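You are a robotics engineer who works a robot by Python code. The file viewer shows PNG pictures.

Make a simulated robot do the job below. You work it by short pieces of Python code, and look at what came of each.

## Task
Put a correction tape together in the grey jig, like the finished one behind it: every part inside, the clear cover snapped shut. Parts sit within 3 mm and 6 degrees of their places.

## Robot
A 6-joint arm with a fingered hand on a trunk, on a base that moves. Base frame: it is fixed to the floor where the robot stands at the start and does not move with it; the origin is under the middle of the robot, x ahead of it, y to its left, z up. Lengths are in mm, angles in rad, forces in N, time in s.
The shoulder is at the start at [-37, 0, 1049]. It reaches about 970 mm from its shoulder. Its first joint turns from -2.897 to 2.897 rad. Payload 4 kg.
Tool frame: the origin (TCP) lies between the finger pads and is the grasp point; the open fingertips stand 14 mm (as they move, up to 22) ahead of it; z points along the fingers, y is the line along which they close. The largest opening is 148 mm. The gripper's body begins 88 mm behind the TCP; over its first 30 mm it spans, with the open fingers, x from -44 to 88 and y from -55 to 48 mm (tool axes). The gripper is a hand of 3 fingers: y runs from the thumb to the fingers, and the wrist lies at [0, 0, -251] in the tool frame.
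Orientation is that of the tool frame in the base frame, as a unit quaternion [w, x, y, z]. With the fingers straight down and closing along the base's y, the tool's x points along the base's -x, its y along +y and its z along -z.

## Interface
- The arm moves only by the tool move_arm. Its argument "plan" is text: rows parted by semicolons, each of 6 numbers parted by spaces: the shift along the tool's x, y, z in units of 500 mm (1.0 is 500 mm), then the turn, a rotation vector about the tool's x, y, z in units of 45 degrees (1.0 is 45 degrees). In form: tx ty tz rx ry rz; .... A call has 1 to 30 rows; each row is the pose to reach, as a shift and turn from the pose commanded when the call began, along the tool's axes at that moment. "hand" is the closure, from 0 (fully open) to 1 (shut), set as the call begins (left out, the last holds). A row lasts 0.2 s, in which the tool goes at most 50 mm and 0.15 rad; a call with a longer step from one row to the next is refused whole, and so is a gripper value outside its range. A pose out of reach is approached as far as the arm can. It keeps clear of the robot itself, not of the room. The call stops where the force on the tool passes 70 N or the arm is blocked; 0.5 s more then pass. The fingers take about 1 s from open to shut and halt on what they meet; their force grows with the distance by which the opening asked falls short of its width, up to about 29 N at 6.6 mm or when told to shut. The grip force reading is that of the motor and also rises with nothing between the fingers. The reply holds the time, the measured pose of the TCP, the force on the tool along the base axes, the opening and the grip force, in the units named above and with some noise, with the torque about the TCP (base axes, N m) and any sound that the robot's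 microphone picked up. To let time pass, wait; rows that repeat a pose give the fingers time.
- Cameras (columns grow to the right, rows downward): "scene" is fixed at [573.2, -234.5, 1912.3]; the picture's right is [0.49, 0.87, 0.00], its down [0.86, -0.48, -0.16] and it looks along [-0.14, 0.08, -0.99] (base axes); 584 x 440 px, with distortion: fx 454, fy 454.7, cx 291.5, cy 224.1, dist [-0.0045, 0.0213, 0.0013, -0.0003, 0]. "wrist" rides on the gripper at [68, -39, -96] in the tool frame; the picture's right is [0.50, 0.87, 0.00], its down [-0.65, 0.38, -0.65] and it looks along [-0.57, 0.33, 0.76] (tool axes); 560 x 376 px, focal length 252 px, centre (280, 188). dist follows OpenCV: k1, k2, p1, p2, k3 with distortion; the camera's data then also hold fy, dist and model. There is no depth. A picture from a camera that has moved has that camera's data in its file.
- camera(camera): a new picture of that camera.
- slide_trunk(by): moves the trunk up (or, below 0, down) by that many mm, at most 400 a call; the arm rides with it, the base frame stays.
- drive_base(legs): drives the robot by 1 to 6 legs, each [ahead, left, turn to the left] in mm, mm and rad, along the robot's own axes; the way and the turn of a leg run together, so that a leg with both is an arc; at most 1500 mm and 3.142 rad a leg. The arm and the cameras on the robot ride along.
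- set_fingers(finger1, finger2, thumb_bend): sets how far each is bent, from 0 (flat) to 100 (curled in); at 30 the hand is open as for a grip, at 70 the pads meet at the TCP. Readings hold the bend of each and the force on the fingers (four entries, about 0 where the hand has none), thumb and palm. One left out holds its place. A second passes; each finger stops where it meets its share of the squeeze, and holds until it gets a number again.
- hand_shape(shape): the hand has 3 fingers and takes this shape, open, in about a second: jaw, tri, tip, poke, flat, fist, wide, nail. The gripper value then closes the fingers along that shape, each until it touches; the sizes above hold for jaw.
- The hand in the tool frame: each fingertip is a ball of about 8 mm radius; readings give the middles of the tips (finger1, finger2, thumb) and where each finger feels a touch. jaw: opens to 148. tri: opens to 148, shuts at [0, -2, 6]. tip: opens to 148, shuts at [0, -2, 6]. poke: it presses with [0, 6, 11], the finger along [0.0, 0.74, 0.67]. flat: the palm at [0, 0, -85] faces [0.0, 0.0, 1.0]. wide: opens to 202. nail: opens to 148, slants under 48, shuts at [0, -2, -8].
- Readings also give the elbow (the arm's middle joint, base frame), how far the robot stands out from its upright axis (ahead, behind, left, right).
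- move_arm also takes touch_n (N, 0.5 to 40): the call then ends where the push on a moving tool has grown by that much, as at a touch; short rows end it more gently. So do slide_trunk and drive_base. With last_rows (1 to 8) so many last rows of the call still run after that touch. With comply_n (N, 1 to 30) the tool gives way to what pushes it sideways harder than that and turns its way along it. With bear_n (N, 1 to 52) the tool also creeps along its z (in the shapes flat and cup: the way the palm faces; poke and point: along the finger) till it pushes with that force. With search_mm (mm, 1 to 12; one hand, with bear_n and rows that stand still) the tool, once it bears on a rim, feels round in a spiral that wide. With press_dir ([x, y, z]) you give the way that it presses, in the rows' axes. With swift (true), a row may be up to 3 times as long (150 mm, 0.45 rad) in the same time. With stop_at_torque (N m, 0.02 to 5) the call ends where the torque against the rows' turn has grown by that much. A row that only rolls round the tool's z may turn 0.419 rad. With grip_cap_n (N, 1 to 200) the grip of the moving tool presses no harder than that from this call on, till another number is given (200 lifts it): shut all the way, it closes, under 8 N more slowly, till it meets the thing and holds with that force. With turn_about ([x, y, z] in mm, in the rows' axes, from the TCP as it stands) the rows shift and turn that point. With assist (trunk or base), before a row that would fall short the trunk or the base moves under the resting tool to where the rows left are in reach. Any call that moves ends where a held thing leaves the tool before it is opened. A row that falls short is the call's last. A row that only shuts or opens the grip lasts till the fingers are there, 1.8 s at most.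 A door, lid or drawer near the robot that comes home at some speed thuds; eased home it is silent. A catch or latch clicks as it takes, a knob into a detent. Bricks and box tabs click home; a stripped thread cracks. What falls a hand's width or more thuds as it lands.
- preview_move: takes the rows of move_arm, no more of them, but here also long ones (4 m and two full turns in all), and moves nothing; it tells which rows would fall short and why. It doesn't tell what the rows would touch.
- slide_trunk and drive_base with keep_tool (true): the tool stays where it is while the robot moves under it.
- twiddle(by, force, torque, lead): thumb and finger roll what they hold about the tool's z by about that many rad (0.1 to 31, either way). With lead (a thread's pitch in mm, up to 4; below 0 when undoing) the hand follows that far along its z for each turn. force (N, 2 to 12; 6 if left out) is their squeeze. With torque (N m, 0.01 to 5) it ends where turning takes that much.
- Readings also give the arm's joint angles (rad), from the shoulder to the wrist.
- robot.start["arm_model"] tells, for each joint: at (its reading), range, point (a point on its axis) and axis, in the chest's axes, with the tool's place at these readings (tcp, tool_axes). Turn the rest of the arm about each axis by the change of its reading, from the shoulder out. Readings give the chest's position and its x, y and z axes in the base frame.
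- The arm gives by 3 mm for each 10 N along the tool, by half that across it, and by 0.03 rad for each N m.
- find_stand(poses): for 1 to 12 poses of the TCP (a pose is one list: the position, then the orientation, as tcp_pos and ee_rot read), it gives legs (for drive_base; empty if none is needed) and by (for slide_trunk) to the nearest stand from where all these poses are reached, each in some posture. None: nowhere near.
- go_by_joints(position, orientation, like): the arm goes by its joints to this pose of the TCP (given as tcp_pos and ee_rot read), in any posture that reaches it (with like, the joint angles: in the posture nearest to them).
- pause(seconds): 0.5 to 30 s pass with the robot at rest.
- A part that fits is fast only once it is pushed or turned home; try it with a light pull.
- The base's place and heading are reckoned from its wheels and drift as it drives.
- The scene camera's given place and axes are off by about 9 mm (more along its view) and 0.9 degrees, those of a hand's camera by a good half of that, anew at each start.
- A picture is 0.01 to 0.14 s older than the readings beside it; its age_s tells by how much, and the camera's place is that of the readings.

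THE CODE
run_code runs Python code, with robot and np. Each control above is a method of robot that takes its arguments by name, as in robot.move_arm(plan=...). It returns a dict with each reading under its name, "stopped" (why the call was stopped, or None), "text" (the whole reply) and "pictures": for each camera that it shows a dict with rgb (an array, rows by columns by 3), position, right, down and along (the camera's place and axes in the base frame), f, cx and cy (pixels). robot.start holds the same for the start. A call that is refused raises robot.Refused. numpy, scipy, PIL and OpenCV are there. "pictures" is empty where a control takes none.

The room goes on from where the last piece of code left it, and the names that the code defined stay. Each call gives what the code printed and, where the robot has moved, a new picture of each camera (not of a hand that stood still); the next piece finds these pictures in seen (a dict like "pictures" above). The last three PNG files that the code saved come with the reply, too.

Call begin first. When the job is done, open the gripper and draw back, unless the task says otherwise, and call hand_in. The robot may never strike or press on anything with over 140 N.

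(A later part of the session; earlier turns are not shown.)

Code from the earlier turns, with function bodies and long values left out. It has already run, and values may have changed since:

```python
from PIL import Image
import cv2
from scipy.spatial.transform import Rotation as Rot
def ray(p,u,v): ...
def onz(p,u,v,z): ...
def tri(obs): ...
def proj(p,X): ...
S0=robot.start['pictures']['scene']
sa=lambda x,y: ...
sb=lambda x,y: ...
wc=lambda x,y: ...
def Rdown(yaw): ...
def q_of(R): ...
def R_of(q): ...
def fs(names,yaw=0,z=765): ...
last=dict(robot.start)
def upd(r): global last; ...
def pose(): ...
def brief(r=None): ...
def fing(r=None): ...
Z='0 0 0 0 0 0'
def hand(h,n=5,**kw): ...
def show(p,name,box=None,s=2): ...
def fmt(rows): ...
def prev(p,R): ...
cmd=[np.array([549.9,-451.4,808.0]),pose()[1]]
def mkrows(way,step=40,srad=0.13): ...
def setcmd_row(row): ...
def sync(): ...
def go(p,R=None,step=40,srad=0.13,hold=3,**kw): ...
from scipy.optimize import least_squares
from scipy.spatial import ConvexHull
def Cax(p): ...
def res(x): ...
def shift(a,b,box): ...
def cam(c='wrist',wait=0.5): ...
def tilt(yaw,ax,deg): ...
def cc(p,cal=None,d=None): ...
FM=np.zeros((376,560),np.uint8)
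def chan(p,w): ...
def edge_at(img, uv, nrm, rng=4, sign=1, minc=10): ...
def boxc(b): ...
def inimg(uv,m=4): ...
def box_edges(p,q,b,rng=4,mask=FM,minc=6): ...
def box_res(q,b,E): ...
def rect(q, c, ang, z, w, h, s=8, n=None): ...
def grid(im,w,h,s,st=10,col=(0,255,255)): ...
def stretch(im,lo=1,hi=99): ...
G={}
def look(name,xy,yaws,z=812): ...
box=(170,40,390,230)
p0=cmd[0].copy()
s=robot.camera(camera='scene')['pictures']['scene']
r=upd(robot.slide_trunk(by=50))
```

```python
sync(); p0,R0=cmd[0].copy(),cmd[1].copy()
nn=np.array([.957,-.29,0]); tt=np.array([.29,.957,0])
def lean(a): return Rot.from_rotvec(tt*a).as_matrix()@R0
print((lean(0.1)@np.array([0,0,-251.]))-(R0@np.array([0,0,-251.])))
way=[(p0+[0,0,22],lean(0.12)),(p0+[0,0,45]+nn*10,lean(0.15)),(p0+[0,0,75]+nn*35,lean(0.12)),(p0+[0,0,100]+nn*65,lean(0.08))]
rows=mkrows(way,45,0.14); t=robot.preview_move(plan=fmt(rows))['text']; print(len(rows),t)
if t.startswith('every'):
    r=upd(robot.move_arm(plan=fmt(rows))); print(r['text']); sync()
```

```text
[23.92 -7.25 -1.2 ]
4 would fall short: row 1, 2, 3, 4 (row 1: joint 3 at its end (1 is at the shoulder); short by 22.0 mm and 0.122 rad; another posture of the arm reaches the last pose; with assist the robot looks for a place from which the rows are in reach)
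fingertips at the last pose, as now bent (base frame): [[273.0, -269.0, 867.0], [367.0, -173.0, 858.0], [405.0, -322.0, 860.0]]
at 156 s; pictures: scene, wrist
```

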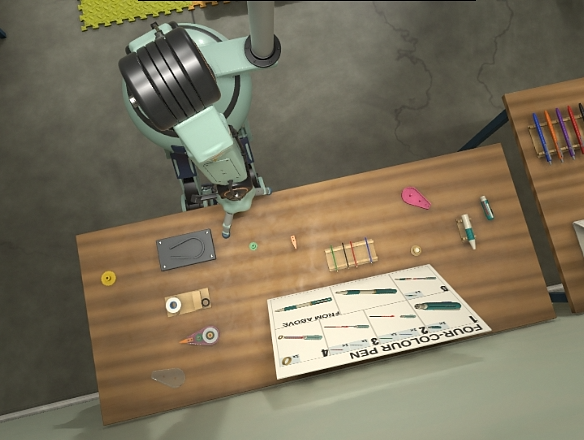

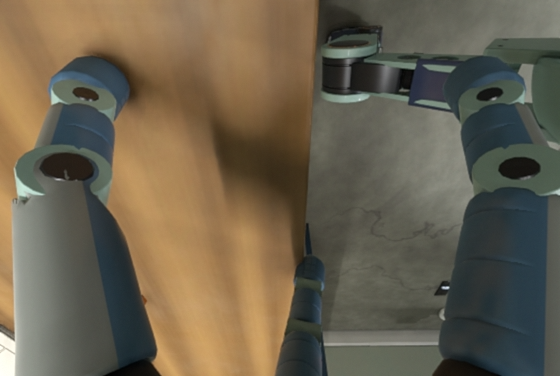

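```python
AM=robot.start['arm_model']
def fk(q,r=None):
    r=r or last
    T=np.eye(4)
    for i in range(7):
        ax=np.array(AM['axis'][i])
        if not ax.any(): continue
        Rr=Rot.from_rotvec(ax/np.linalg.norm(ax)*(q[i]-AM['at'][i])).as_matrix(); pt=np.array(AM['point'][i])
        M=np.eye(4);M[:3,:3]=Rr;M[:3,3]=pt-Rr@pt; T=T@M
    C=np.array(r['chest axes']).T
    return np.array(r['chest position'])+C@(T[:3,:3]@AM['tcp']+T[:3,3]), Rot.from_matrix(C@T[:3,:3]@np.array(AM['tool_axes']).T).as_matrix()
q0=np.array(last['joint angles']); pf,Rf=fk(q0); print(pf,pose()[0],np.degrees(Rot.from_matrix(Rf.T@pose()[1]).as_rotvec()))
for dq in ([0,-.05,0,-.05,0,0,0],[0,0,0,-.06,0,0,0],[0,-.08,0,0,0,0,0],[0,-.06,0,-.04,0.1,0.05,-.1],[0,-.1,0,-.04,0,0,0],[0,0,0,-.04,0,0,0]):
    p1,R1=fk(q0+dq); tg=(p0+p1-pf,R0@Rf.T@R1)
    print(dq,p1-pf,robot.preview_move(plan=fmt(mkrows([tg],200,1)))['text'],'\n')
```

```text
[ 290.06 -233.98  768.62] [ 291.  -234.8  769.5] [-0.06  0.03  0.11]
[0, -0.05, 0, -0.05, 0, 0, 0] [43.52 -0.6  17.54] would fall short: row 1 (row 1: joint 3 at its end (1 is at the shoulder); short by 47.0 mm and 0.105 rad; another posture of the arm reaches the last pose; with assist the robot looks for a place from which the rows are in reach)
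fingertips at the last pose, as now bent (base frame): [[259.0, -250.0, 770.0], [354.0, -155.0, 774.0], [389.0, -303.0, 788.0]] 

[0, 0, 0, -0.06, 0, 0, 0] [35.52  0.08  3.47] would fall short: row 1 (row 1: joint 3 at its end (1 is at the shoulder); short by 36.0 mm and 0.052 rad; another posture of the arm reaches the last pose; with assist the robot looks for a place from which the rows are in reach)
fingertips at the last pose, as now bent (base frame): [[251.0, -249.0, 759.0], [345.0, -154.0, 760.0], [382.0, -302.0, 771.0]] 

[0, -0.08, 0, 0, 0, 0, 0] [22.2  -0.97 21.65] would fall short: row 1 (row 1: joint 3 at its end (1 is at the shoulder); short by 31.0 mm and 0.087 rad; the last pose is in reach with the trunk moved by -150.0 mm; with assist the robot looks for a place from which the rows are in reach)
fingertips at the last pose, as now bent (base frame): [[237.0, -249.0, 775.0], [332.0, -154.0, 778.0], [368.0, -302.0, 790.0]] 

[0, -0.06, 0, -0.04, 0.1, 0.05, -0.1] [ 32.53 -11.21  19.99] would fall short: row 1 (row 1: joint 3 at its end (1 is at the shoulder); short by 40.0 mm and 0.087 rad; another posture of the arm reaches the last pose; with assist the robot looks for a place from which the rows are in reach)
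fingertips at the last pose, as now bent (base frame): [[247.0, -259.0, 776.0], [342.0, -165.0, 773.0], [377.0, -313.0, 791.0]] 

[0, -0.1, 0, -0.04, 0, 0, 0] [50.85 -1.29 31.76] would fall short: row 1 (row 1: joint 3 at its end (1 is at the shoulder); short by 60.0 mm and 0.14 rad; another posture of the arm reaches the last pose; with assist the robot looks for a place from which the rows are in reach)
fingertips at the last pose, as now bent (base frame): [[266.0, -250.0, 782.0], [361.0, -156.0, 789.0], [396.0, -304.0, 804.0]] 

[0, 0, 0, -0.04, 0, 0, 0] [23.71  0.07  2.07] would fall short: row 1 (row 1: joint 3 at its end (1 is at the shoulder); short by 24.0 mm and 0.035 rad; another posture of the arm reaches the last pose; with assist the robot looks for a place from which the rows are in reach)
fingertips at the last pose, as now bent (base frame): [[239.0, -248.0, 759.0], [333.0, -153.0, 758.0], [370.0, -301.0, 769.0]]
at 156 s; pictures: scene, wrist
```

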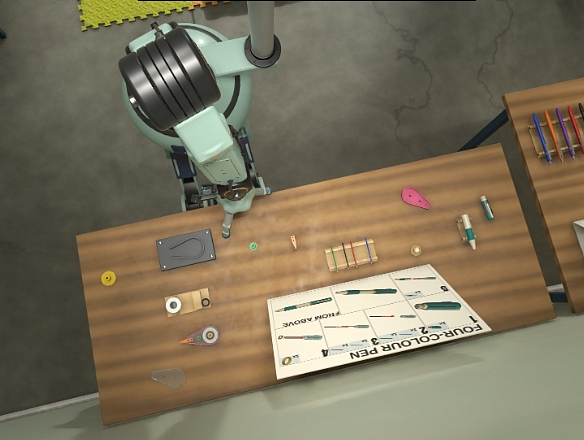

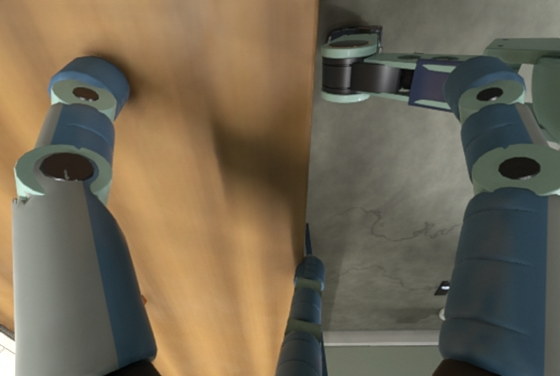

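```python
r=upd(robot.hand_shape(shape='wide')); print(r['text'])
r=upd(robot.pause(seconds=1)); print(r['text'])
```

```text
time_s: 157.3
tcp_pos: [291.0, -234.0, 765.8]
ee_rot: [-0.024, -0.354, 0.935, -0.027]
ft_force: [-17.3, -0.5, 3.6]
torque: [0.3, 0.06, 1.77]
gripper_width: 194.6
gripper_force: 0.0
shape: wide
bend: [5.0, 16.0, 0.0]
finger forces: [0.0, 17.0, 0.1, 0.0, 0.0, 0.0]
fingertips: [[94.9, 54.3, -11.5], [-74.7, 66.0, -5.6], [-0.4, -108.6, -12.7]]
touch: [-, [-81.8, 65.6, -1.8], -]
joint angles: [-0.3, 0.368, 0.0, 2.594, -1.269, 0.124, -1.021]
elbow: [256.8, -236.0, 1359.9]
trunk travel left (down, up): [-200.0, 117.0]
robot x, y, heading: [67.0, -231.0, -0.292]
stands out: [320.0, 307.0, 355.0, 260.0]
chest position: [2.5, -212.4, 1063.1]
chest axes: [[0.9427, -0.2847, -0.1738], [0.2892, 0.9573, 0.0004], [0.1663, -0.0506, 0.9848]]
stops so far: 1, the hardest at 78 N
time_s: 158.5
tcp_pos: [297.9, -234.3, 765.8]
ee_rot: [-0.021, -0.325, 0.945, -0.028]
ft_force: [0.9, 0.0, 1.2]
mean force: [0.21, 0.19, 0.54]
torque: [0.15, -0.06, -0.06]
gripper_width: 201.8
gripper_force: 0.1
shape: wide
bend: [5.0, 5.0, 0.0]
finger forces: [0.0, 1.2, 0.0, 0.0, 0.0, 0.1]
fingertips: [[94.9, 54.3, -11.5], [-94.5, 54.4, -9.2], [0.7, -109.0, -13.3]]
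touch: [-, [-94.5, 53.4, -2.9], -]
joint angles: [-0.302, 0.37, 0.0, 2.581, -1.237, 0.129, -0.991]
elbow: [256.8, -236.0, 1359.9]
trunk travel left (down, up): [-200.0, 117.0]
robot x, y, heading: [67.0, -231.0, -0.292]
stands out: [323.0, 306.0, 356.0, 260.0]
chest position: [5.1, -212.1, 1063.3]
chest axes: [[0.9425, -0.2847, -0.1751], [0.2892, 0.9573, 0.0], [0.1676, -0.0507, 0.9845]]
stops so far: 1, the hardest at 78 N
at 158 s; pictures: scene, wrist
```

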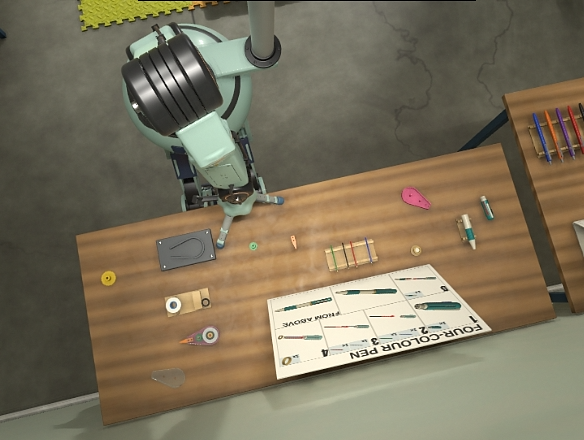

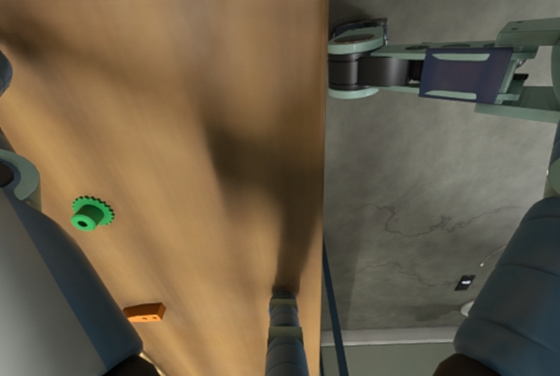

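```python
sync(); p0,R0=cmd[0].copy(),cmd[1].copy()
q0=np.array(last['joint angles']); pf,Rf=fk(q0)
for dq in ([0,-.05,0,-.05,0,0,0],[0,-.1,0,-.04,0,0,0]):
    p1,R1=fk(q0+dq); tg=(p0+p1-pf,R0@Rf.T@R1)
    print(dq,p1-pf,robot.preview_move(plan=fmt(mkrows([tg],200,1)))['text'],'\n')
print(robot.preview_move(plan=fmt(mkrows([(p0+nn*30+[0,0,25],R0)],200,1)))['text'])
print(robot.preview_move(plan=Z)['text'])
```

```text
[0, -0.05, 0, -0.05, 0, 0, 0] [43.67 -0.75 17.88] would fall short: row 1 (row 1: joint 3 at its end (1 is at the shoulder); short by 48.0 mm and 0.105 rad; another posture of the arm reaches the last pose; with assist the robot looks for a place from which the rows are in reach)
fingertips at the last pose, as now bent (base frame): [[230.0, -249.0, 786.0], [380.0, -135.0, 790.0], [404.0, -321.0, 811.0]] 

[0, -0.1, 0, -0.04, 0, 0, 0] [51.15 -1.47 32.39] would fall short: row 1 (row 1: joint 3 at its end (1 is at the shoulder); short by 61.0 mm and 0.14 rad; another posture of the arm reaches the last pose; with assist the robot looks for a place from which the rows are in reach)
fingertips at the last pose, as now bent (base frame): [[237.0, -250.0, 796.0], [387.0, -136.0, 806.0], [409.0, -321.0, 828.0]] 

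would fall short: row 1 (row 1: joint 3 at its end (1 is at the shoulder); short by 39.0 mm and 0.0 rad; another posture of the arm reaches the last pose; with assist the robot looks for a place from which the rows are in reach)
fingertips at the last pose, as now bent (base frame): [[215.0, -258.0, 804.0], [365.0, -143.0, 792.0], [391.0, -328.0, 811.0]]
every row is in reach
fingertips at the last pose, as now bent (base frame): [[187.0, -249.0, 778.0], [337.0, -134.0, 767.0], [363.0, -320.0, 785.0]]
at 158 s; pictures: scene, wrist
```

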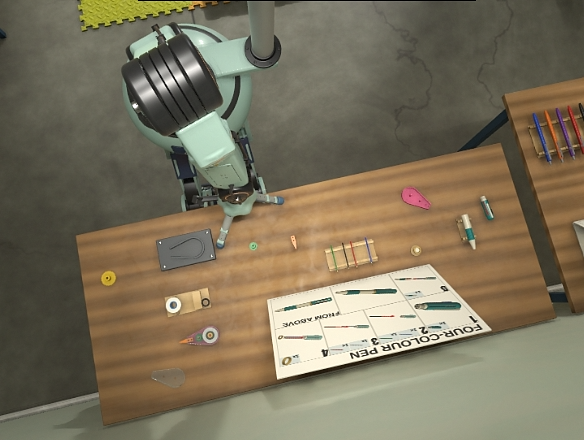

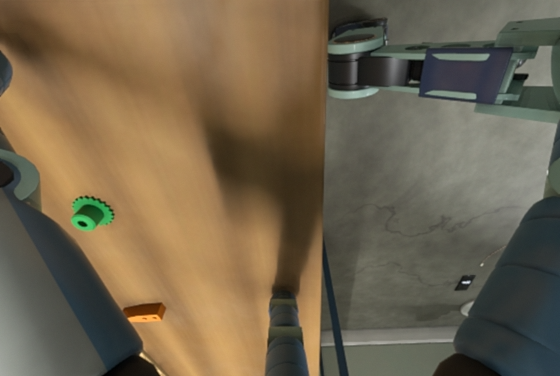

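```python
q1=q0+np.array([0,-.17,0,-.08,0.15,0.05,-.15])
tips=np.array(last['fingertips'])
for s in np.linspace(0,1,6):
    p,R=fk(q0+s*(q1-q0)); print(p,(tips@R.T+p).round(0).tolist())
p1,R1=fk(q1)
try:
    r=upd(robot.go_by_joints(position=[float(v) for v in p1],orientation=q_of(R1),like=[float(v) for v in q1])); print(r['text'])
except robot.Refused as e: print('refused',e)
```

```text
[ 299.03 -234.66  765.4 ] [[191.0, -249.0, 780.0], [340.0, -133.0, 767.0], [366.0, -320.0, 783.0]]
[ 316.44 -237.13  775.74] [[208.0, -251.0, 786.0], [358.0, -136.0, 778.0], [382.0, -323.0, 797.0]]
[ 333.28 -239.55  787.02] [[224.0, -253.0, 793.0], [375.0, -138.0, 790.0], [398.0, -325.0, 812.0]]
[ 349.51 -241.94  799.22] [[240.0, -255.0, 800.0], [391.0, -141.0, 804.0], [412.0, -327.0, 827.0]]
[ 365.08 -244.28  812.29] [[256.0, -257.0, 809.0], [407.0, -143.0, 818.0], [426.0, -330.0, 844.0]]
[ 379.96 -246.56  826.18] [[271.0, -259.0, 819.0], [422.0, -146.0, 833.0], [440.0, -332.0, 860.0]]
time_s: 159.6
tcp_pos: [379.8, -246.6, 826.8]
ee_rot: [0.072, -0.31, 0.945, -0.081]
ft_force: [0.2, -0.3, 1.3]
torque: [0.02, -0.05, 0.0]
gripper_width: 201.8
gripper_force: 0.1
shape: wide
bend: [5.0, 6.0, 0.0]
finger forces: [0.0, 0.0, 0.1, 0.1, 0.0, 0.0]
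fingertips: [[94.9, 54.3, -11.5], [-92.5, 53.0, -8.5], [0.7, -109.0, -13.3]]
joint angles: [-0.307, 0.169, 0.0, 2.492, -0.941, 0.202, -1.286]
elbow: [190.7, -239.1, 1389.5]
trunk travel left (down, up): [-200.0, 117.0]
robot x, y, heading: [67.0, -231.0, -0.292]
stands out: [400.0, 308.0, 356.0, 260.0]
chest position: [2.8, -211.7, 1054.8]
chest axes: [[0.9418, -0.2846, -0.1787], [0.2892, 0.9573, -0.0001], [0.1711, -0.0516, 0.9839]]
stops so far: 1, the hardest at 78 N
at 160 s; pictures: scene, wrist
```

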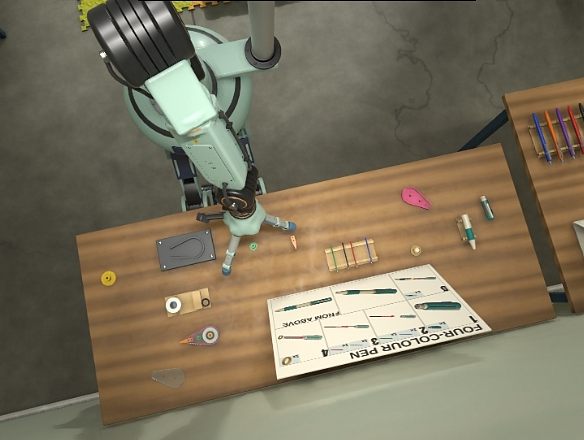

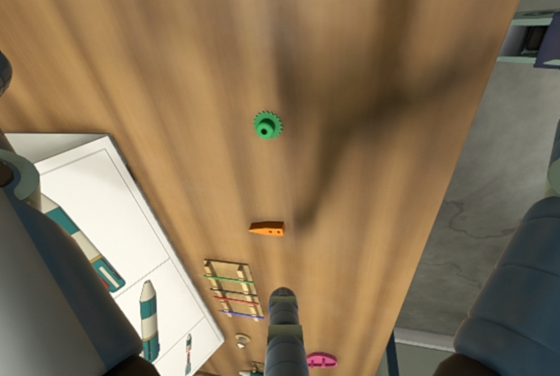

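```python
class Halt(Exception): pass
def yaw_of(R): return np.degrees(np.arctan2(R[1,1],R[0,1]))
def unwrap(yaw,p):
    c=np.array(last['chest position']); az=np.degrees(np.arctan2(p[1]-c[1],p[0]-c[0]))
    return (yaw-az+180)%360-180+az
def run(rows,check=True,soft=False,**kw):
    plan=fmt(rows)
    if check:
        t=robot.preview_move(plan=plan)['text']
        if not t.startswith('every'): raise Halt('preview: '+t)
    r=upd(robot.move_arm(plan=plan,**kw))
    snd=[l for l in r['text'].split('\n') if any(w in l for w in('sound','click','thud','heard','crack'))]
    if snd: print('SOUND',snd)
    if r['stopped'] or 'out of reach' in r['text']:
        sync()
        if soft and r['stopped']: return r
        raise Halt(r['text'])
    setcmd_row(rows[-1])
    if 'bear_n' in kw or 'comply_n' in kw: sync(); return r
    e=np.linalg.norm(pose()[0]-cmd[0]); a=Rot.from_matrix(pose()[1].T@cmd[1]).magnitude()
    if (e>6 or a>0.04) and not soft:
        c=cmd[0].copy(); sync(); raise Halt('mismatch %.1f mm %.3f rad; wanted %s\n'%(e,a,c)+r['text'])
    return r
def go(p,R=None,step=40,srad=0.13,hold=2,**kw):
    if R is None: R=cmd[1]
    elif np.isscalar(R): R=Rdown(R)
    p=np.array(p,float)
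    y0=unwrap(yaw_of(cmd[1]),cmd[0]); y1=unwrap(yaw_of(R),p)
    way=[(p,R)]
    if abs(y1-y0)>140:
        n=int(np.ceil(abs(y1-y0)/120)); way=[(cmd[0]+(p-cmd[0])*i/n,Rdown(y0+(y1-y0)*i/n)) for i in range(1,n)]+way
    for w in way:
        while True:
            rows=mkrows([w],step,srad); n=len(rows)
            r=run((rows+[rows[-1]]*hold)[:30],**kw)
            if r['stopped']: return r
            if n<=30: break
    return r
sync()
go([440,-260,870],120); brief(); print(last['joint angles'])
upd(robot.hand_shape(shape='jaw')); hand(0,4)
gp=onz(S0,253,246,765)+[-6,2,0]; print(gp)
G={}
look('green',gp,(110,30,-60),z=815)
box=(190,60,370,220)
show(np.hstack([p['rgb'][box[1]:box[3],box[0]:box[2]] for p in G['green']]),'a.png',s=3)
```

```text
t 161.0 pos [442.0, -259.5, 867.5] yaw 119.9 z [0.0, 0.0, -1.0] F [-0.5, 0.4, 0.1] w 201.8 gf 0.1 stop None snd []
[-0.208, 0.225, 0.0, 2.124, -0.061, 0.618, -2.135]
[ 409.02 -256.26  765.  ]
t 171.1 pos [410.4, -256.2, 813.5] yaw -60.1 z [-0.004, -0.001, -1.0] F [-1.0, 0.5, 0.1] w 148.0 gf 0.0 stop None snd []
at 171 s; pictures: scene, wrist, a.png
```

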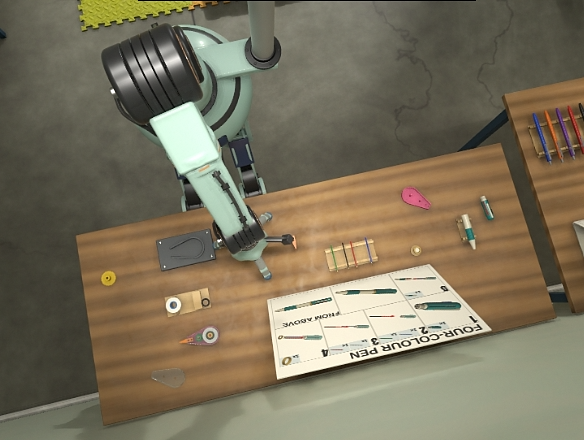

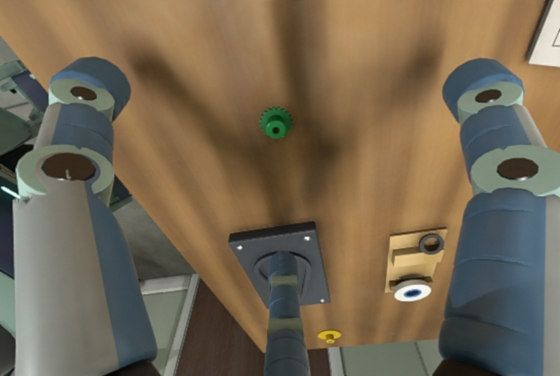

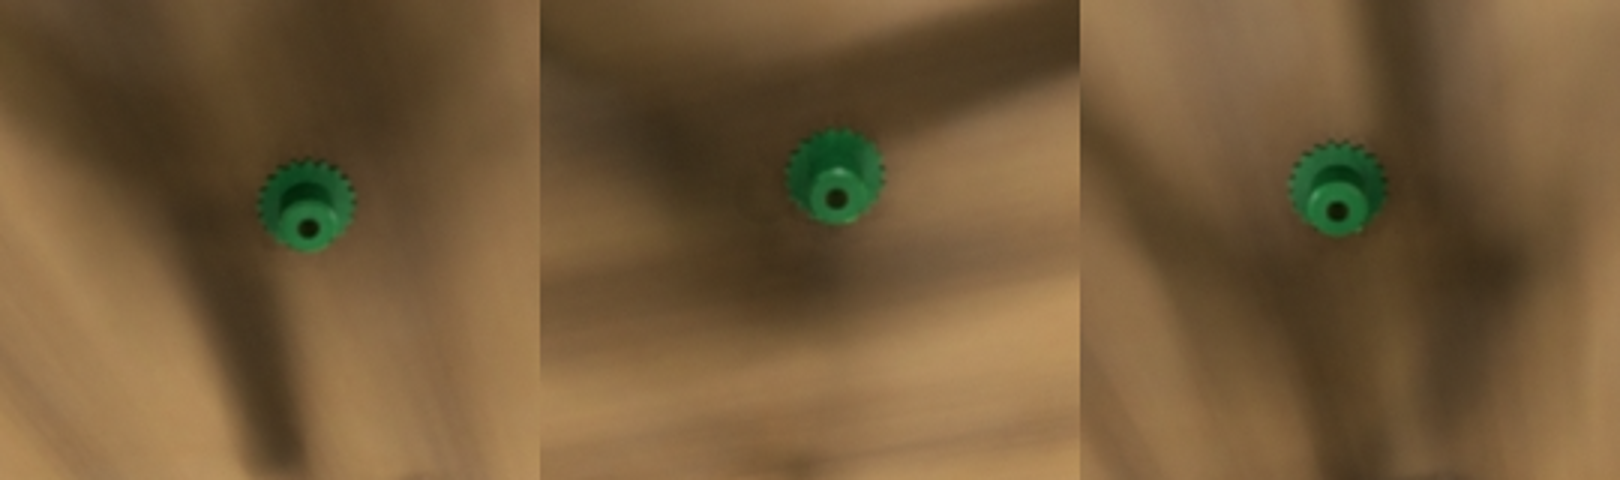

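```python
go([410,-256,850],-60); go([443,-158,850],-60); look('tip',(443,-158),(-60,30,120),z=817)
go([443,-158,880],100); go([498,171,880],100); look('pink',(498,171),(150,70,-10,-90),z=820)
box=(190,50,370,210)
show(np.hstack([p['rgb'][box[1]:box[3],box[0]:box[2]] for p in G['tip']]),'a.png',s=3)
box=(170,30,390,220)
show(np.vstack([np.hstack([p['rgb'][box[1]:box[3],box[0]:box[2]] for p in G['pink'][i:i+2]]) for i in(0,2)]),'b.png',s=3.3)
```

```text
t 181.5 pos [443.4, -157.7, 817.3] yaw 120.4 z [-0.005, 0.003, -1.0] F [0.2, 1.2, -0.4] w 148.0 gf 0.0 stop None snd []
t 197.1 pos [497.7, 171.3, 820.4] yaw -89.7 z [-0.002, 0.002, -1.0] F [-0.2, 0.3, -0.6] w 148.0 gf 0.1 stop None snd []
at 197 s; pictures: scene, wrist, a.png, b.png
```

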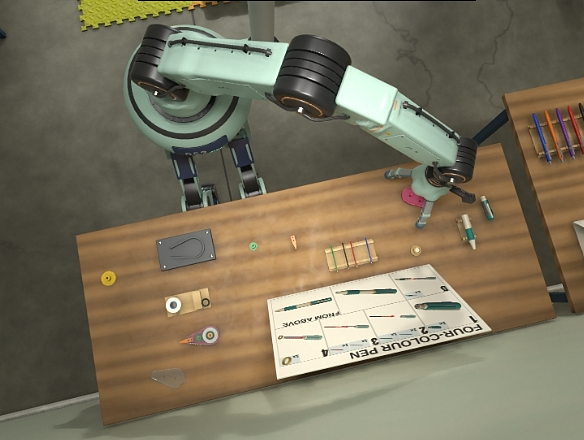

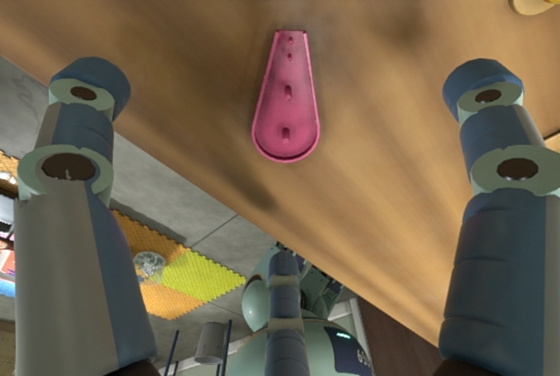

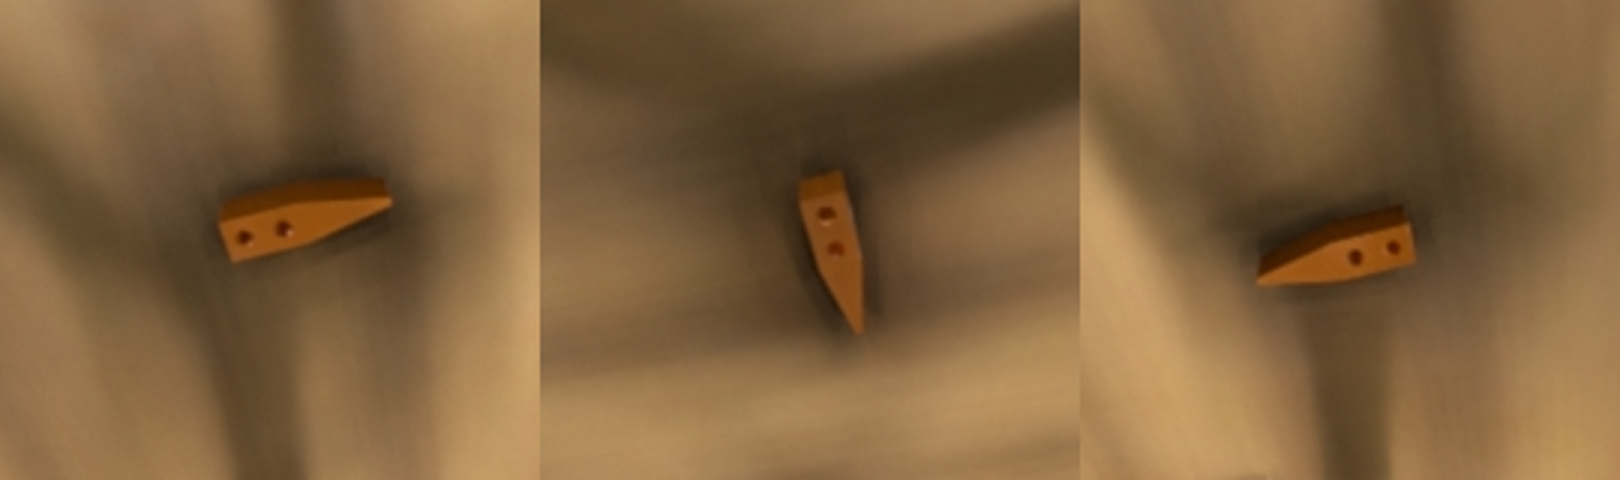

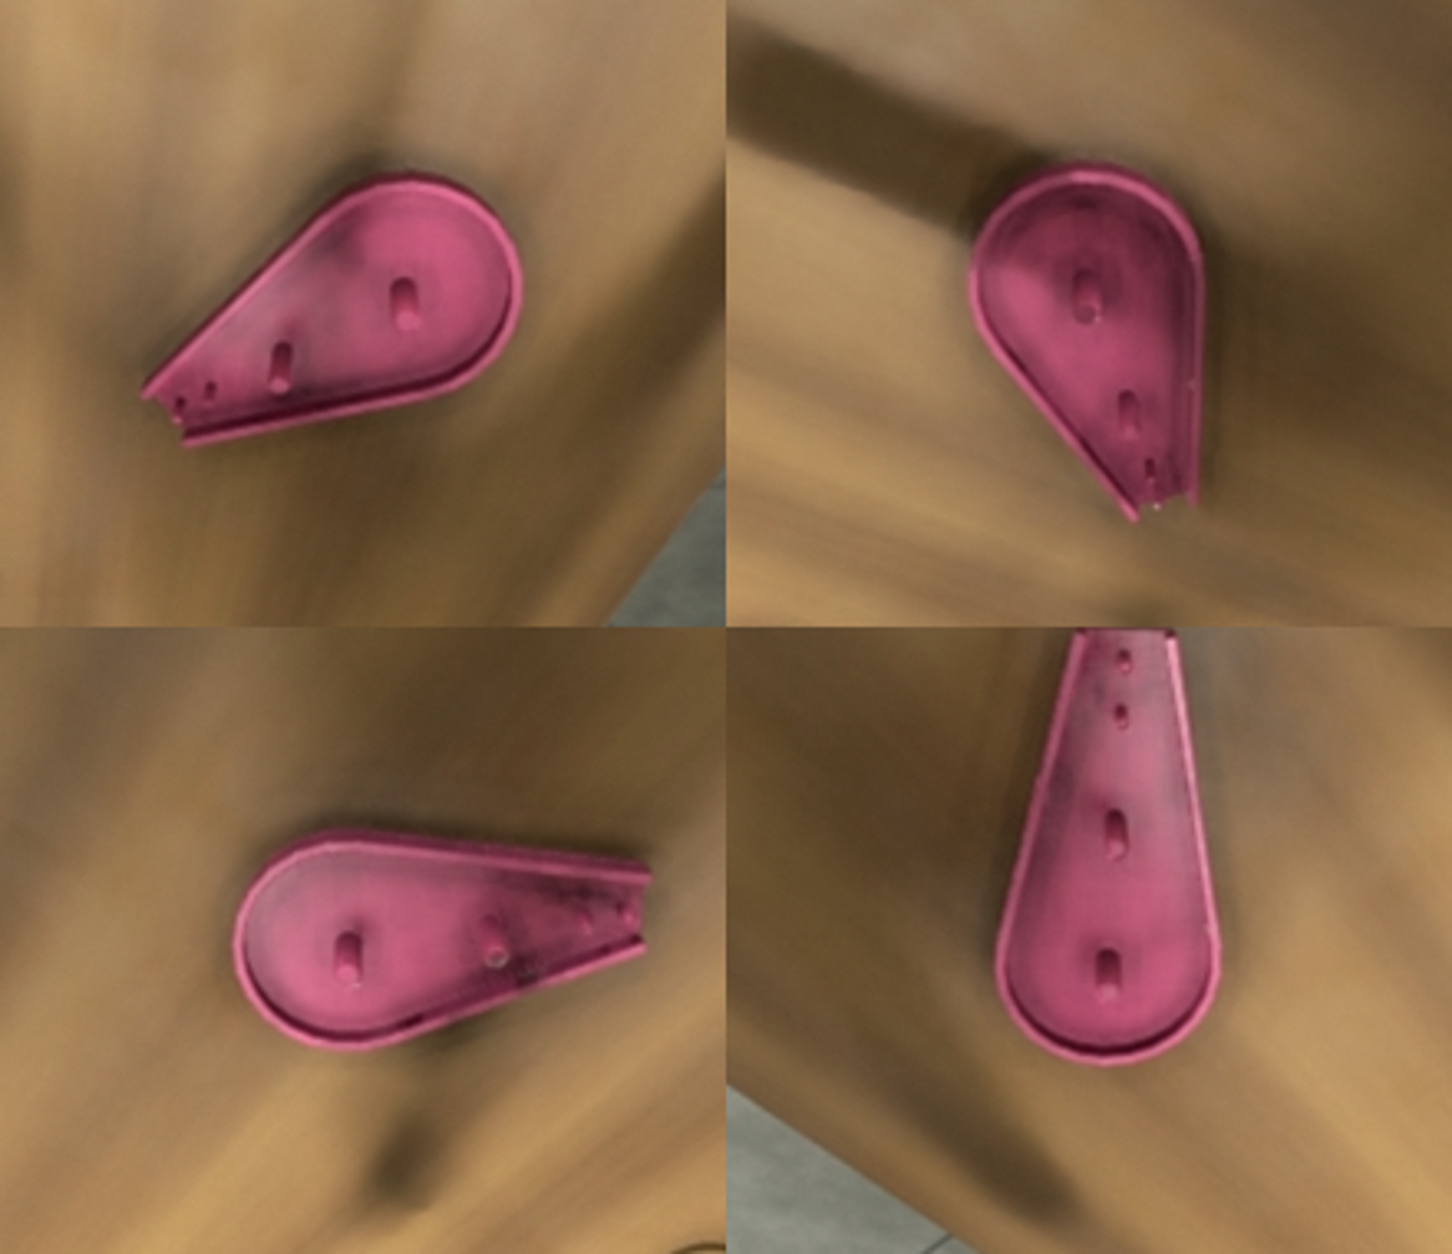

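```python
def hull_n(U):
    H=ConvexHull(U); return H.equations,U[H.vertices]
def sil_edges(q,X,img,rng=4,mask=None,minc=5,sp=2.0,sign=1):
    eq,P=hull_n(proj(q,X)); P2=np.vstack([P,P[:1]]); d=np.diff(P2,axis=0); l=np.linalg.norm(d,axis=1); cs=np.r_[0,np.cumsum(l)]
    s=np.arange(0,cs[-1],sp); k=np.clip(np.searchsorted(cs,s,side='right')-1,0,len(l)-1)
    uv=P2[k]+d[k]*((s-cs[k])/l[k])[:,None]; n=np.stack([d[k,1],-d[k,0]],1)/l[k,None]
    ok=inimg(uv,5); uv,n=uv[ok],n[ok]
    if mask is not None: ok=mask[uv[:,1].astype(int),uv[:,0].astype(int)]==0; uv,n=uv[ok],n[ok]
    if not len(uv): return uv
    o=edge_at(img,uv,n,rng,sign,minc); ok=~np.isnan(o)
    return uv[ok]+o[ok,None]*n[ok]
def sil_res(q,X,pts):
    if not len(pts): return np.zeros(0)
    eq,_=hull_n(proj(q,X)); return (pts@eq[:,:2].T+eq[:,2]).max(1)
def fit_sil(views,model,x0,w,free=None,rngs=(8,4,2,2),mask=FM,dfree=True,minc=5,prior=None,sign=1):
    x=np.array(x0,float); free=list(range(len(x))) if free is None else list(free); n=len(views)
    D=np.array([v.get('d',np.zeros(6)) for v in views],float); imgs=[w(v) if callable(w) else chan(v,w) for v in views]
    fr=[dfree and 'd' not in v for v in views]
    for rng in rngs:
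        E=[sil_edges(cc(v,None,D[i]),model(x),imgs[i],rng,mask,minc,sign=sign) for i,v in enumerate(views)]
        def un(y):
            xx=x.copy(); xx[free]=y[:len(free)]; DD=D.copy(); k=len(free)
            for i in range(n):
                if fr[i]: DD[i,:3]=y[k:k+3]; k+=3
            return xx,DD
        def f(y):
            xx,DD=un(y); X=model(xx)
            return np.concatenate([sil_res(cc(v,None,DD[i]),X,E[i])/0.4 for i,v in enumerate(views)]+[y[len(free):]/0.4]+([np.atleast_1d(prior(xx))] if prior else []))
        s=least_squares(f,np.r_[x[free],np.ravel([D[i,:3] for i in range(n) if fr[i]])],loss='cauchy',x_scale='jac',max_nfev=25)
        x,D=un(s.x)
    print('  fit: n',[len(e) for e in E],'med px %.2f'%(np.median(np.abs(s.fun))*.4))
    return x,[cc(v,None,D[i]) for i,v in enumerate(views)],E
def place(P2,c,a,zs):
    R=np.array([[np.cos(a),-np.sin(a)],[np.sin(a),np.cos(a)]]); Q=P2@R.T+c[:2]
    return np.vstack([np.c_[Q,np.full(len(Q),z)] for z in zs])
def pear(R,L,w,n=48):
    # +x to the round end, nose at x=-L
    t=np.linspace(-np.radians(104),np.radians(104),n); return np.vstack([np.c_[R*np.cos(t),R*np.sin(t)],[[-L,w],[-L,-w]]])
def circ(r,n=48): t=np.arange(n)*2*np.pi/n; return np.c_[r*np.cos(t),r*np.sin(t)]
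def over(q,Xs,box,s=5,pts=None,hull=False):
    im=np.array(Image.fromarray(q['rgb'][box[1]:box[3],box[0]:box[2]]).resize(((box[2]-box[0])*s,(box[3]-box[1])*s),Image.BICUBIC))
    f=lambda U:((U-box[:2]+.5)*s*16).astype(np.int32)
    for X in Xs:
        U=proj(q,X)
        if hull: U=hull_n(U)[1]
        cv2.polylines(im,[f(U)],True,(0,255,255),1,cv2.LINE_AA,4)
    if pts is not None:
        for u in f(pts): cv2.circle(im,tuple(int(a) for a in u),16,(255,255,0),-1,cv2.LINE_AA,4)
    return im
ZT=761.2
Q=[cc(p) for p in G['pink']]
b=lambda i,x,y:(Q[i],170+(x-726*(i%2))/3.3-.5,30+(y-627*(i//2))/3.3-.5)
big,e=tri([b(0,407,320),b(1,1089,310),b(2,349,974),b(3,1107,989)]); print(big,e)
sm,e=tri([b(0,279,386),b(1,1131,429),b(2,497,956),b(3,1116,848)]); print(sm,e)
a=np.arctan2(*(big-sm)[1::-1]); print(np.degrees(a),np.linalg.norm((big-sm)[:2]))
mod=lambda x:place(pear(*x[3:6]),x,x[2],x[6:8])
xs,Qp,E=fit_sil(G['pink'],mod,[big[0],big[1],a,22,58,8,ZT,768],(0,1,-1))
print(xs,np.degrees(xs[2]))
T=[]
for z in (xs[7],): 
    T=[grid(rect(q,xs[:2]-20*np.array([np.cos(xs[2]),np.sin(xs[2])]),xs[2],z,100,60,7),100,60,7) for q in Qp]
show(np.vstack([np.hstack(T[:2]),np.hstack(T[2:])]),'a.png',s=1)
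```

```text
[493.37 167.29 773.32] [0.2, 0.1, 0.2, 0.4]
[517.88 180.74 774.05] [0.3, 0.4, 0.3, 0.3]
-151.23131764451458 27.957066060083953
  fit: n [143, 140, 155, 171] med px 0.10
[493.47 167.62  -2.64  22.63  57.79   7.99 760.84 767.  ] -151.22620978066274
at 197 s; pictures: a.png
```

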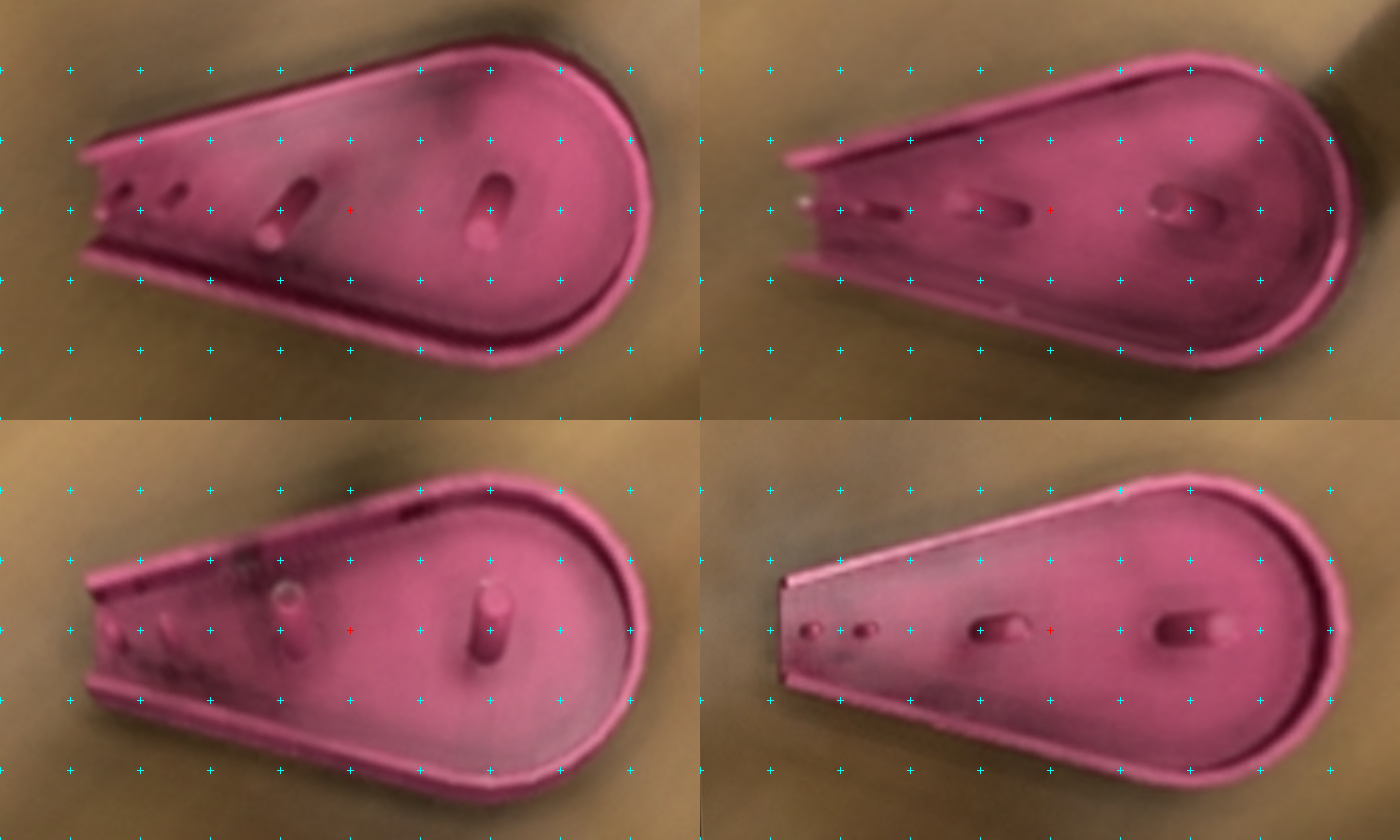

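```python
SH=xs.copy()
def fmask(p,dil=3):
    a=cv2.GaussianBlur(p['rgb'].astype(np.float32),(0,0),1); R_,G_,B_=a[...,0],a[...,1],a[...,2]
    m=((B_-R_>0.32*B_+2)&(B_>G_)).astype(np.uint8)
    m=cv2.morphologyEx(m,cv2.MORPH_OPEN,np.ones((3,3),np.uint8))
    return cv2.dilate(m,cv2.getStructuringElement(cv2.MORPH_ELLIPSE,(2*dil+1,2*dil+1)))
def totool(q,X): return (np.atleast_2d(X)-q['T'])@q['Rt']
ax=np.array([np.cos(SH[2]),np.sin(SH[2])]); gxy=SH[:2]-1.0*ax; gy=np.degrees(SH[2])+180
go([*gxy,820],gy)
upd(robot.hand_shape(shape='tip')); hand(0.6,5); fing()
go([*gxy,790],gy,step=10); p=cam(); brief()
m=fmask(p)
x1,Q1,E=fit_sil([p],mod,SH,(0,1,-1),free=[0,1,2],mask=m,dfree=False,rngs=(4,2,2))
print(x1,np.degrees(x1[2]),totool(Q1[0],[x1[0],x1[1],ZT]),Q1[0]['T'],cmd[0])
show(over(Q1[0],[mod(x1)],(150,50,420,290),5,E[0],True),'a.png',s=1)
```

```text
tip w 58.0 bend [54.0, 54.0, 54.0] tips [[31.6, 17.9, 5.6], [-32.4, 18.4, 6.5], [-0.1, -37.0, 6.2]] ff [0.0, 0.0, 0.1, 0.1, 0.0, 0.1] []
t 206.1 pos [494.7, 168.7, 790.3] yaw 28.9 z [0.004, -0.0, -1.0] F [0.2, -0.6, 0.9] w 58.0 gf 0.0 stop None snd []
  fit: n [160] med px 0.19
[492.92 167.69  -2.64  22.63  57.79   7.99 760.84 767.  ] -151.5157971246698 [[-0.68 -1.6  29.22]] [493.92 169.05 790.43] [494.34 168.1  790.  ]
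at 206 s; pictures: scene, wrist, a.png
```

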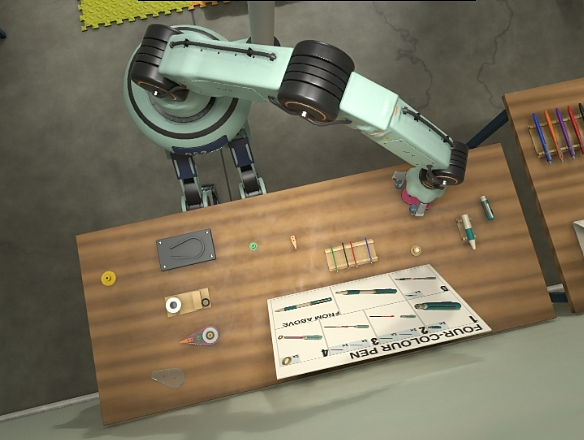

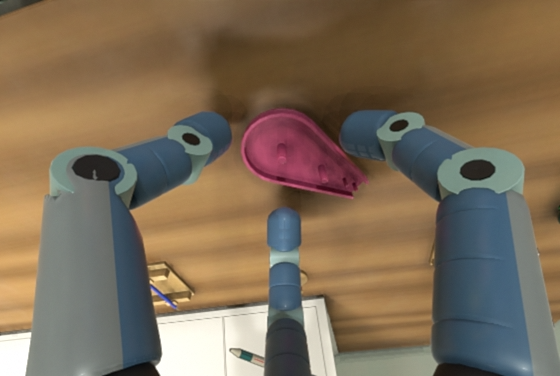

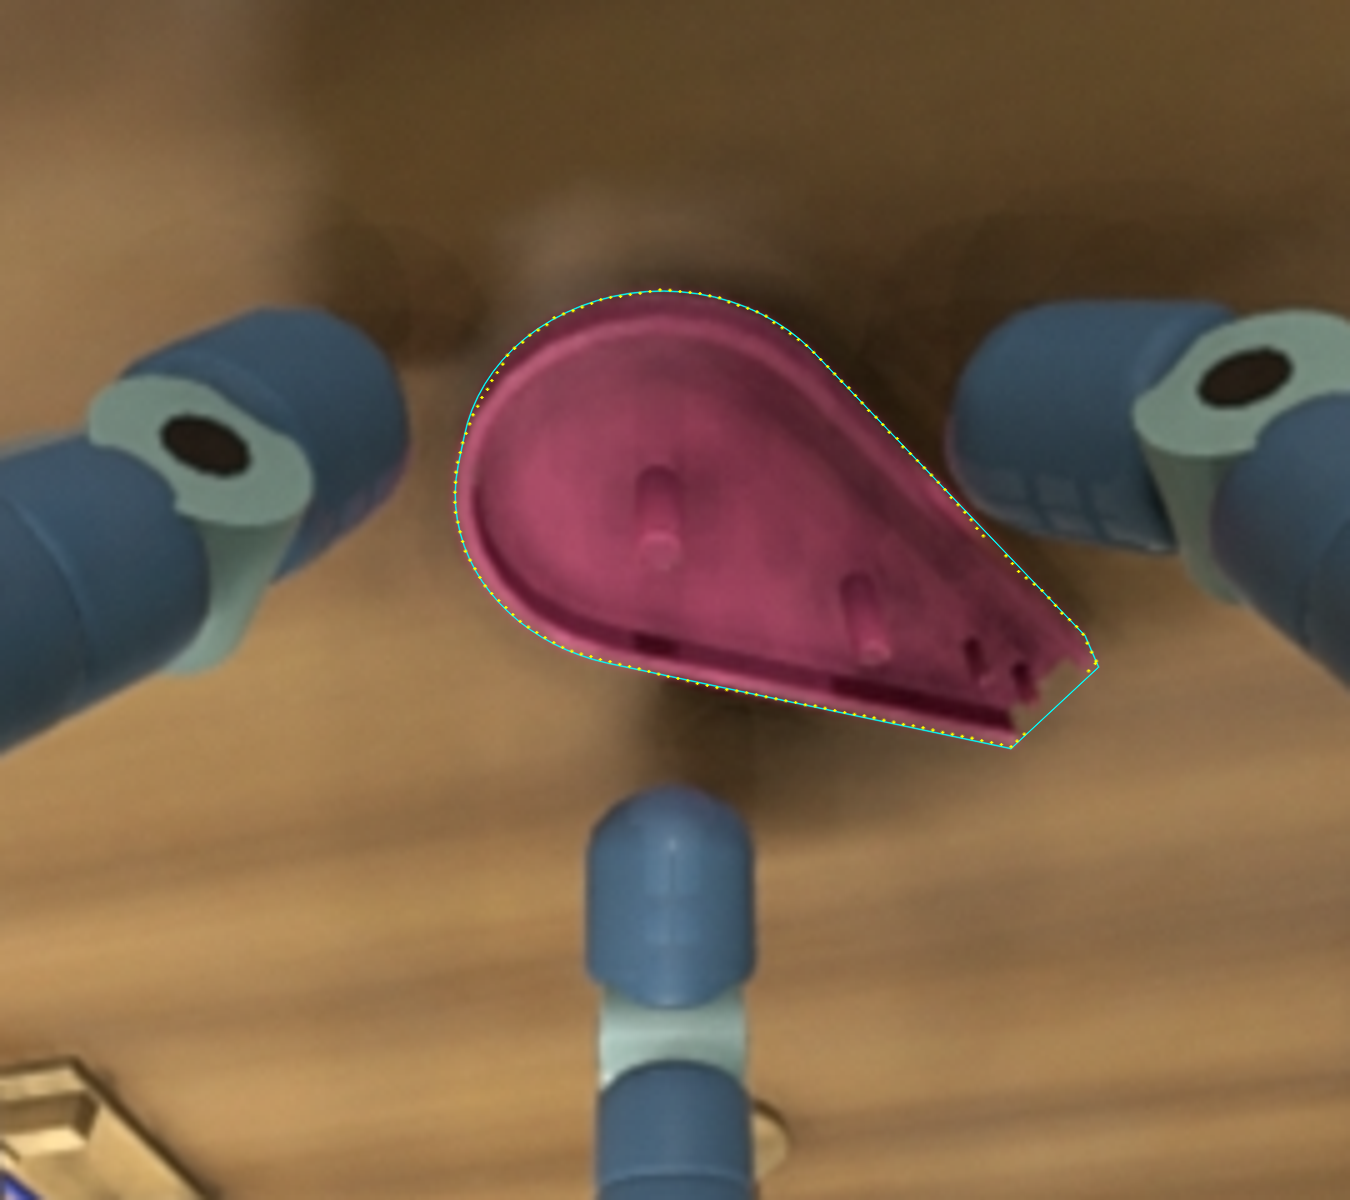

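```python
def down(z,n=2.0,step=1.5,**kw):
    p=cmd[0].copy(); p[2]=z
    rows=mkrows([(p,cmd[1])],step)[:30]
    R=cmd[1].copy(); c0=cmd[0].copy()
    r=run(rows,soft=True,touch_n=n,**kw)
    return r
go([gxy[0]-0.4,gxy[1]-0.4,781],gy,step=5)
r=down(770,2.0,0.8); print(r['text'])
r=upd(robot.pause(seconds=0.6)); print(r['text'])
p=cam(wait=0)
x1,Q1,E=fit_sil([p],mod,SH,(0,1,-1),free=[0,1,2],mask=fmask(p),dfree=False,rngs=(4,2,2))
print(x1,np.degrees(x1[2]),totool(Q1[0],[x1[0],x1[1],ZT]),Q1[0]['T'],cmd[0])
show(p,'a.png',(150,60,420,280),4)
```

```text
time_s: 209.6
tcp_pos: [493.7, 167.8, 775.0]
ee_rot: [0.001, 0.508, 0.861, 0.002]
ft_force: [1.0, -0.3, 0.9]
torque: [-0.01, -0.03, 0.02]
gripper_width: 58.2
gripper_force: 0.1
shape: tip
bend: [54.0, 54.0, 54.0]
finger forces: [0.6, 0.2, 0.1, 0.0, 0.0, 0.0]
fingertips: [[32.0, 19.0, 5.8], [-32.1, 18.4, 6.4], [-0.1, -37.0, 6.2]]
touch: [[33.3, 16.9, 14.7], -, -]
joint angles: [-0.995, 0.85, 0.0, 1.382, -0.209, 0.819, 0.333]
elbow: [300.1, -33.2, 1234.9]
joints allow a turn about the tool's z of: [2.618, -3.316]
trunk travel left (down, up): [-201.0, 116.0]
robot x, y, heading: [67.0, -231.0, -0.292]
stands out: [366.0, 309.0, 578.0, 260.0]
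chest position: [2.6, -211.8, 1054.8]
chest axes: [[0.9419, -0.2846, -0.1786], [0.2892, 0.9573, 0.0001], [0.1709, -0.0517, 0.9839]]
stops so far: 1, the hardest at 78 N
stopped in row 10: the force on the tool changed by as much as was asked; the commanded pose now lies on the row's line, as far along as the tool got
time_s: 210.2
tcp_pos: [493.6, 167.8, 775.0]
ee_rot: [0.001, 0.508, 0.861, 0.002]
ft_force: [-0.5, -1.3, -0.4]
mean force: [-0.29, -0.17, 0.3]
torque: [0.05, 0.01, 0.02]
gripper_width: 58.7
gripper_force: 0.1
shape: tip
bend: [54.0, 54.0, 54.0]
finger forces: [0.4, 0.2, 0.0, 0.0, 0.0, 0.0]
fingertips: [[32.6, 18.9, 5.7], [-32.1, 18.4, 6.4], [-0.1, -37.0, 6.2]]
touch: [[34.2, 15.8, 14.8], -, -]
joint angles: [-0.995, 0.85, 0.0, 1.382, -0.209, 0.819, 0.333]
elbow: [300.1, -33.2, 1234.9]
trunk travel left (down, up): [-201.0, 116.0]
robot x, y, heading: [67.0, -231.0, -0.292]
stands out: [366.0, 309.0, 579.0, 260.0]
chest position: [2.6, -211.8, 1054.8]
chest axes: [[0.9419, -0.2845, -0.1786], [0.2892, 0.9573, 0.0], [0.1709, -0.0517, 0.9839]]
stops so far: 1, the hardest at 78 N
  fit: n [143] med px 0.24
[492.28 167.18  -2.63  22.63  57.79   7.99 760.84 767.  ] -150.96226650517514 [[ 0.26 -1.22 13.81]] [493.42 167.53 775.02] [493.7 167.8 775. ]
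at 210 s; pictures: scene, wrist, a.png
```

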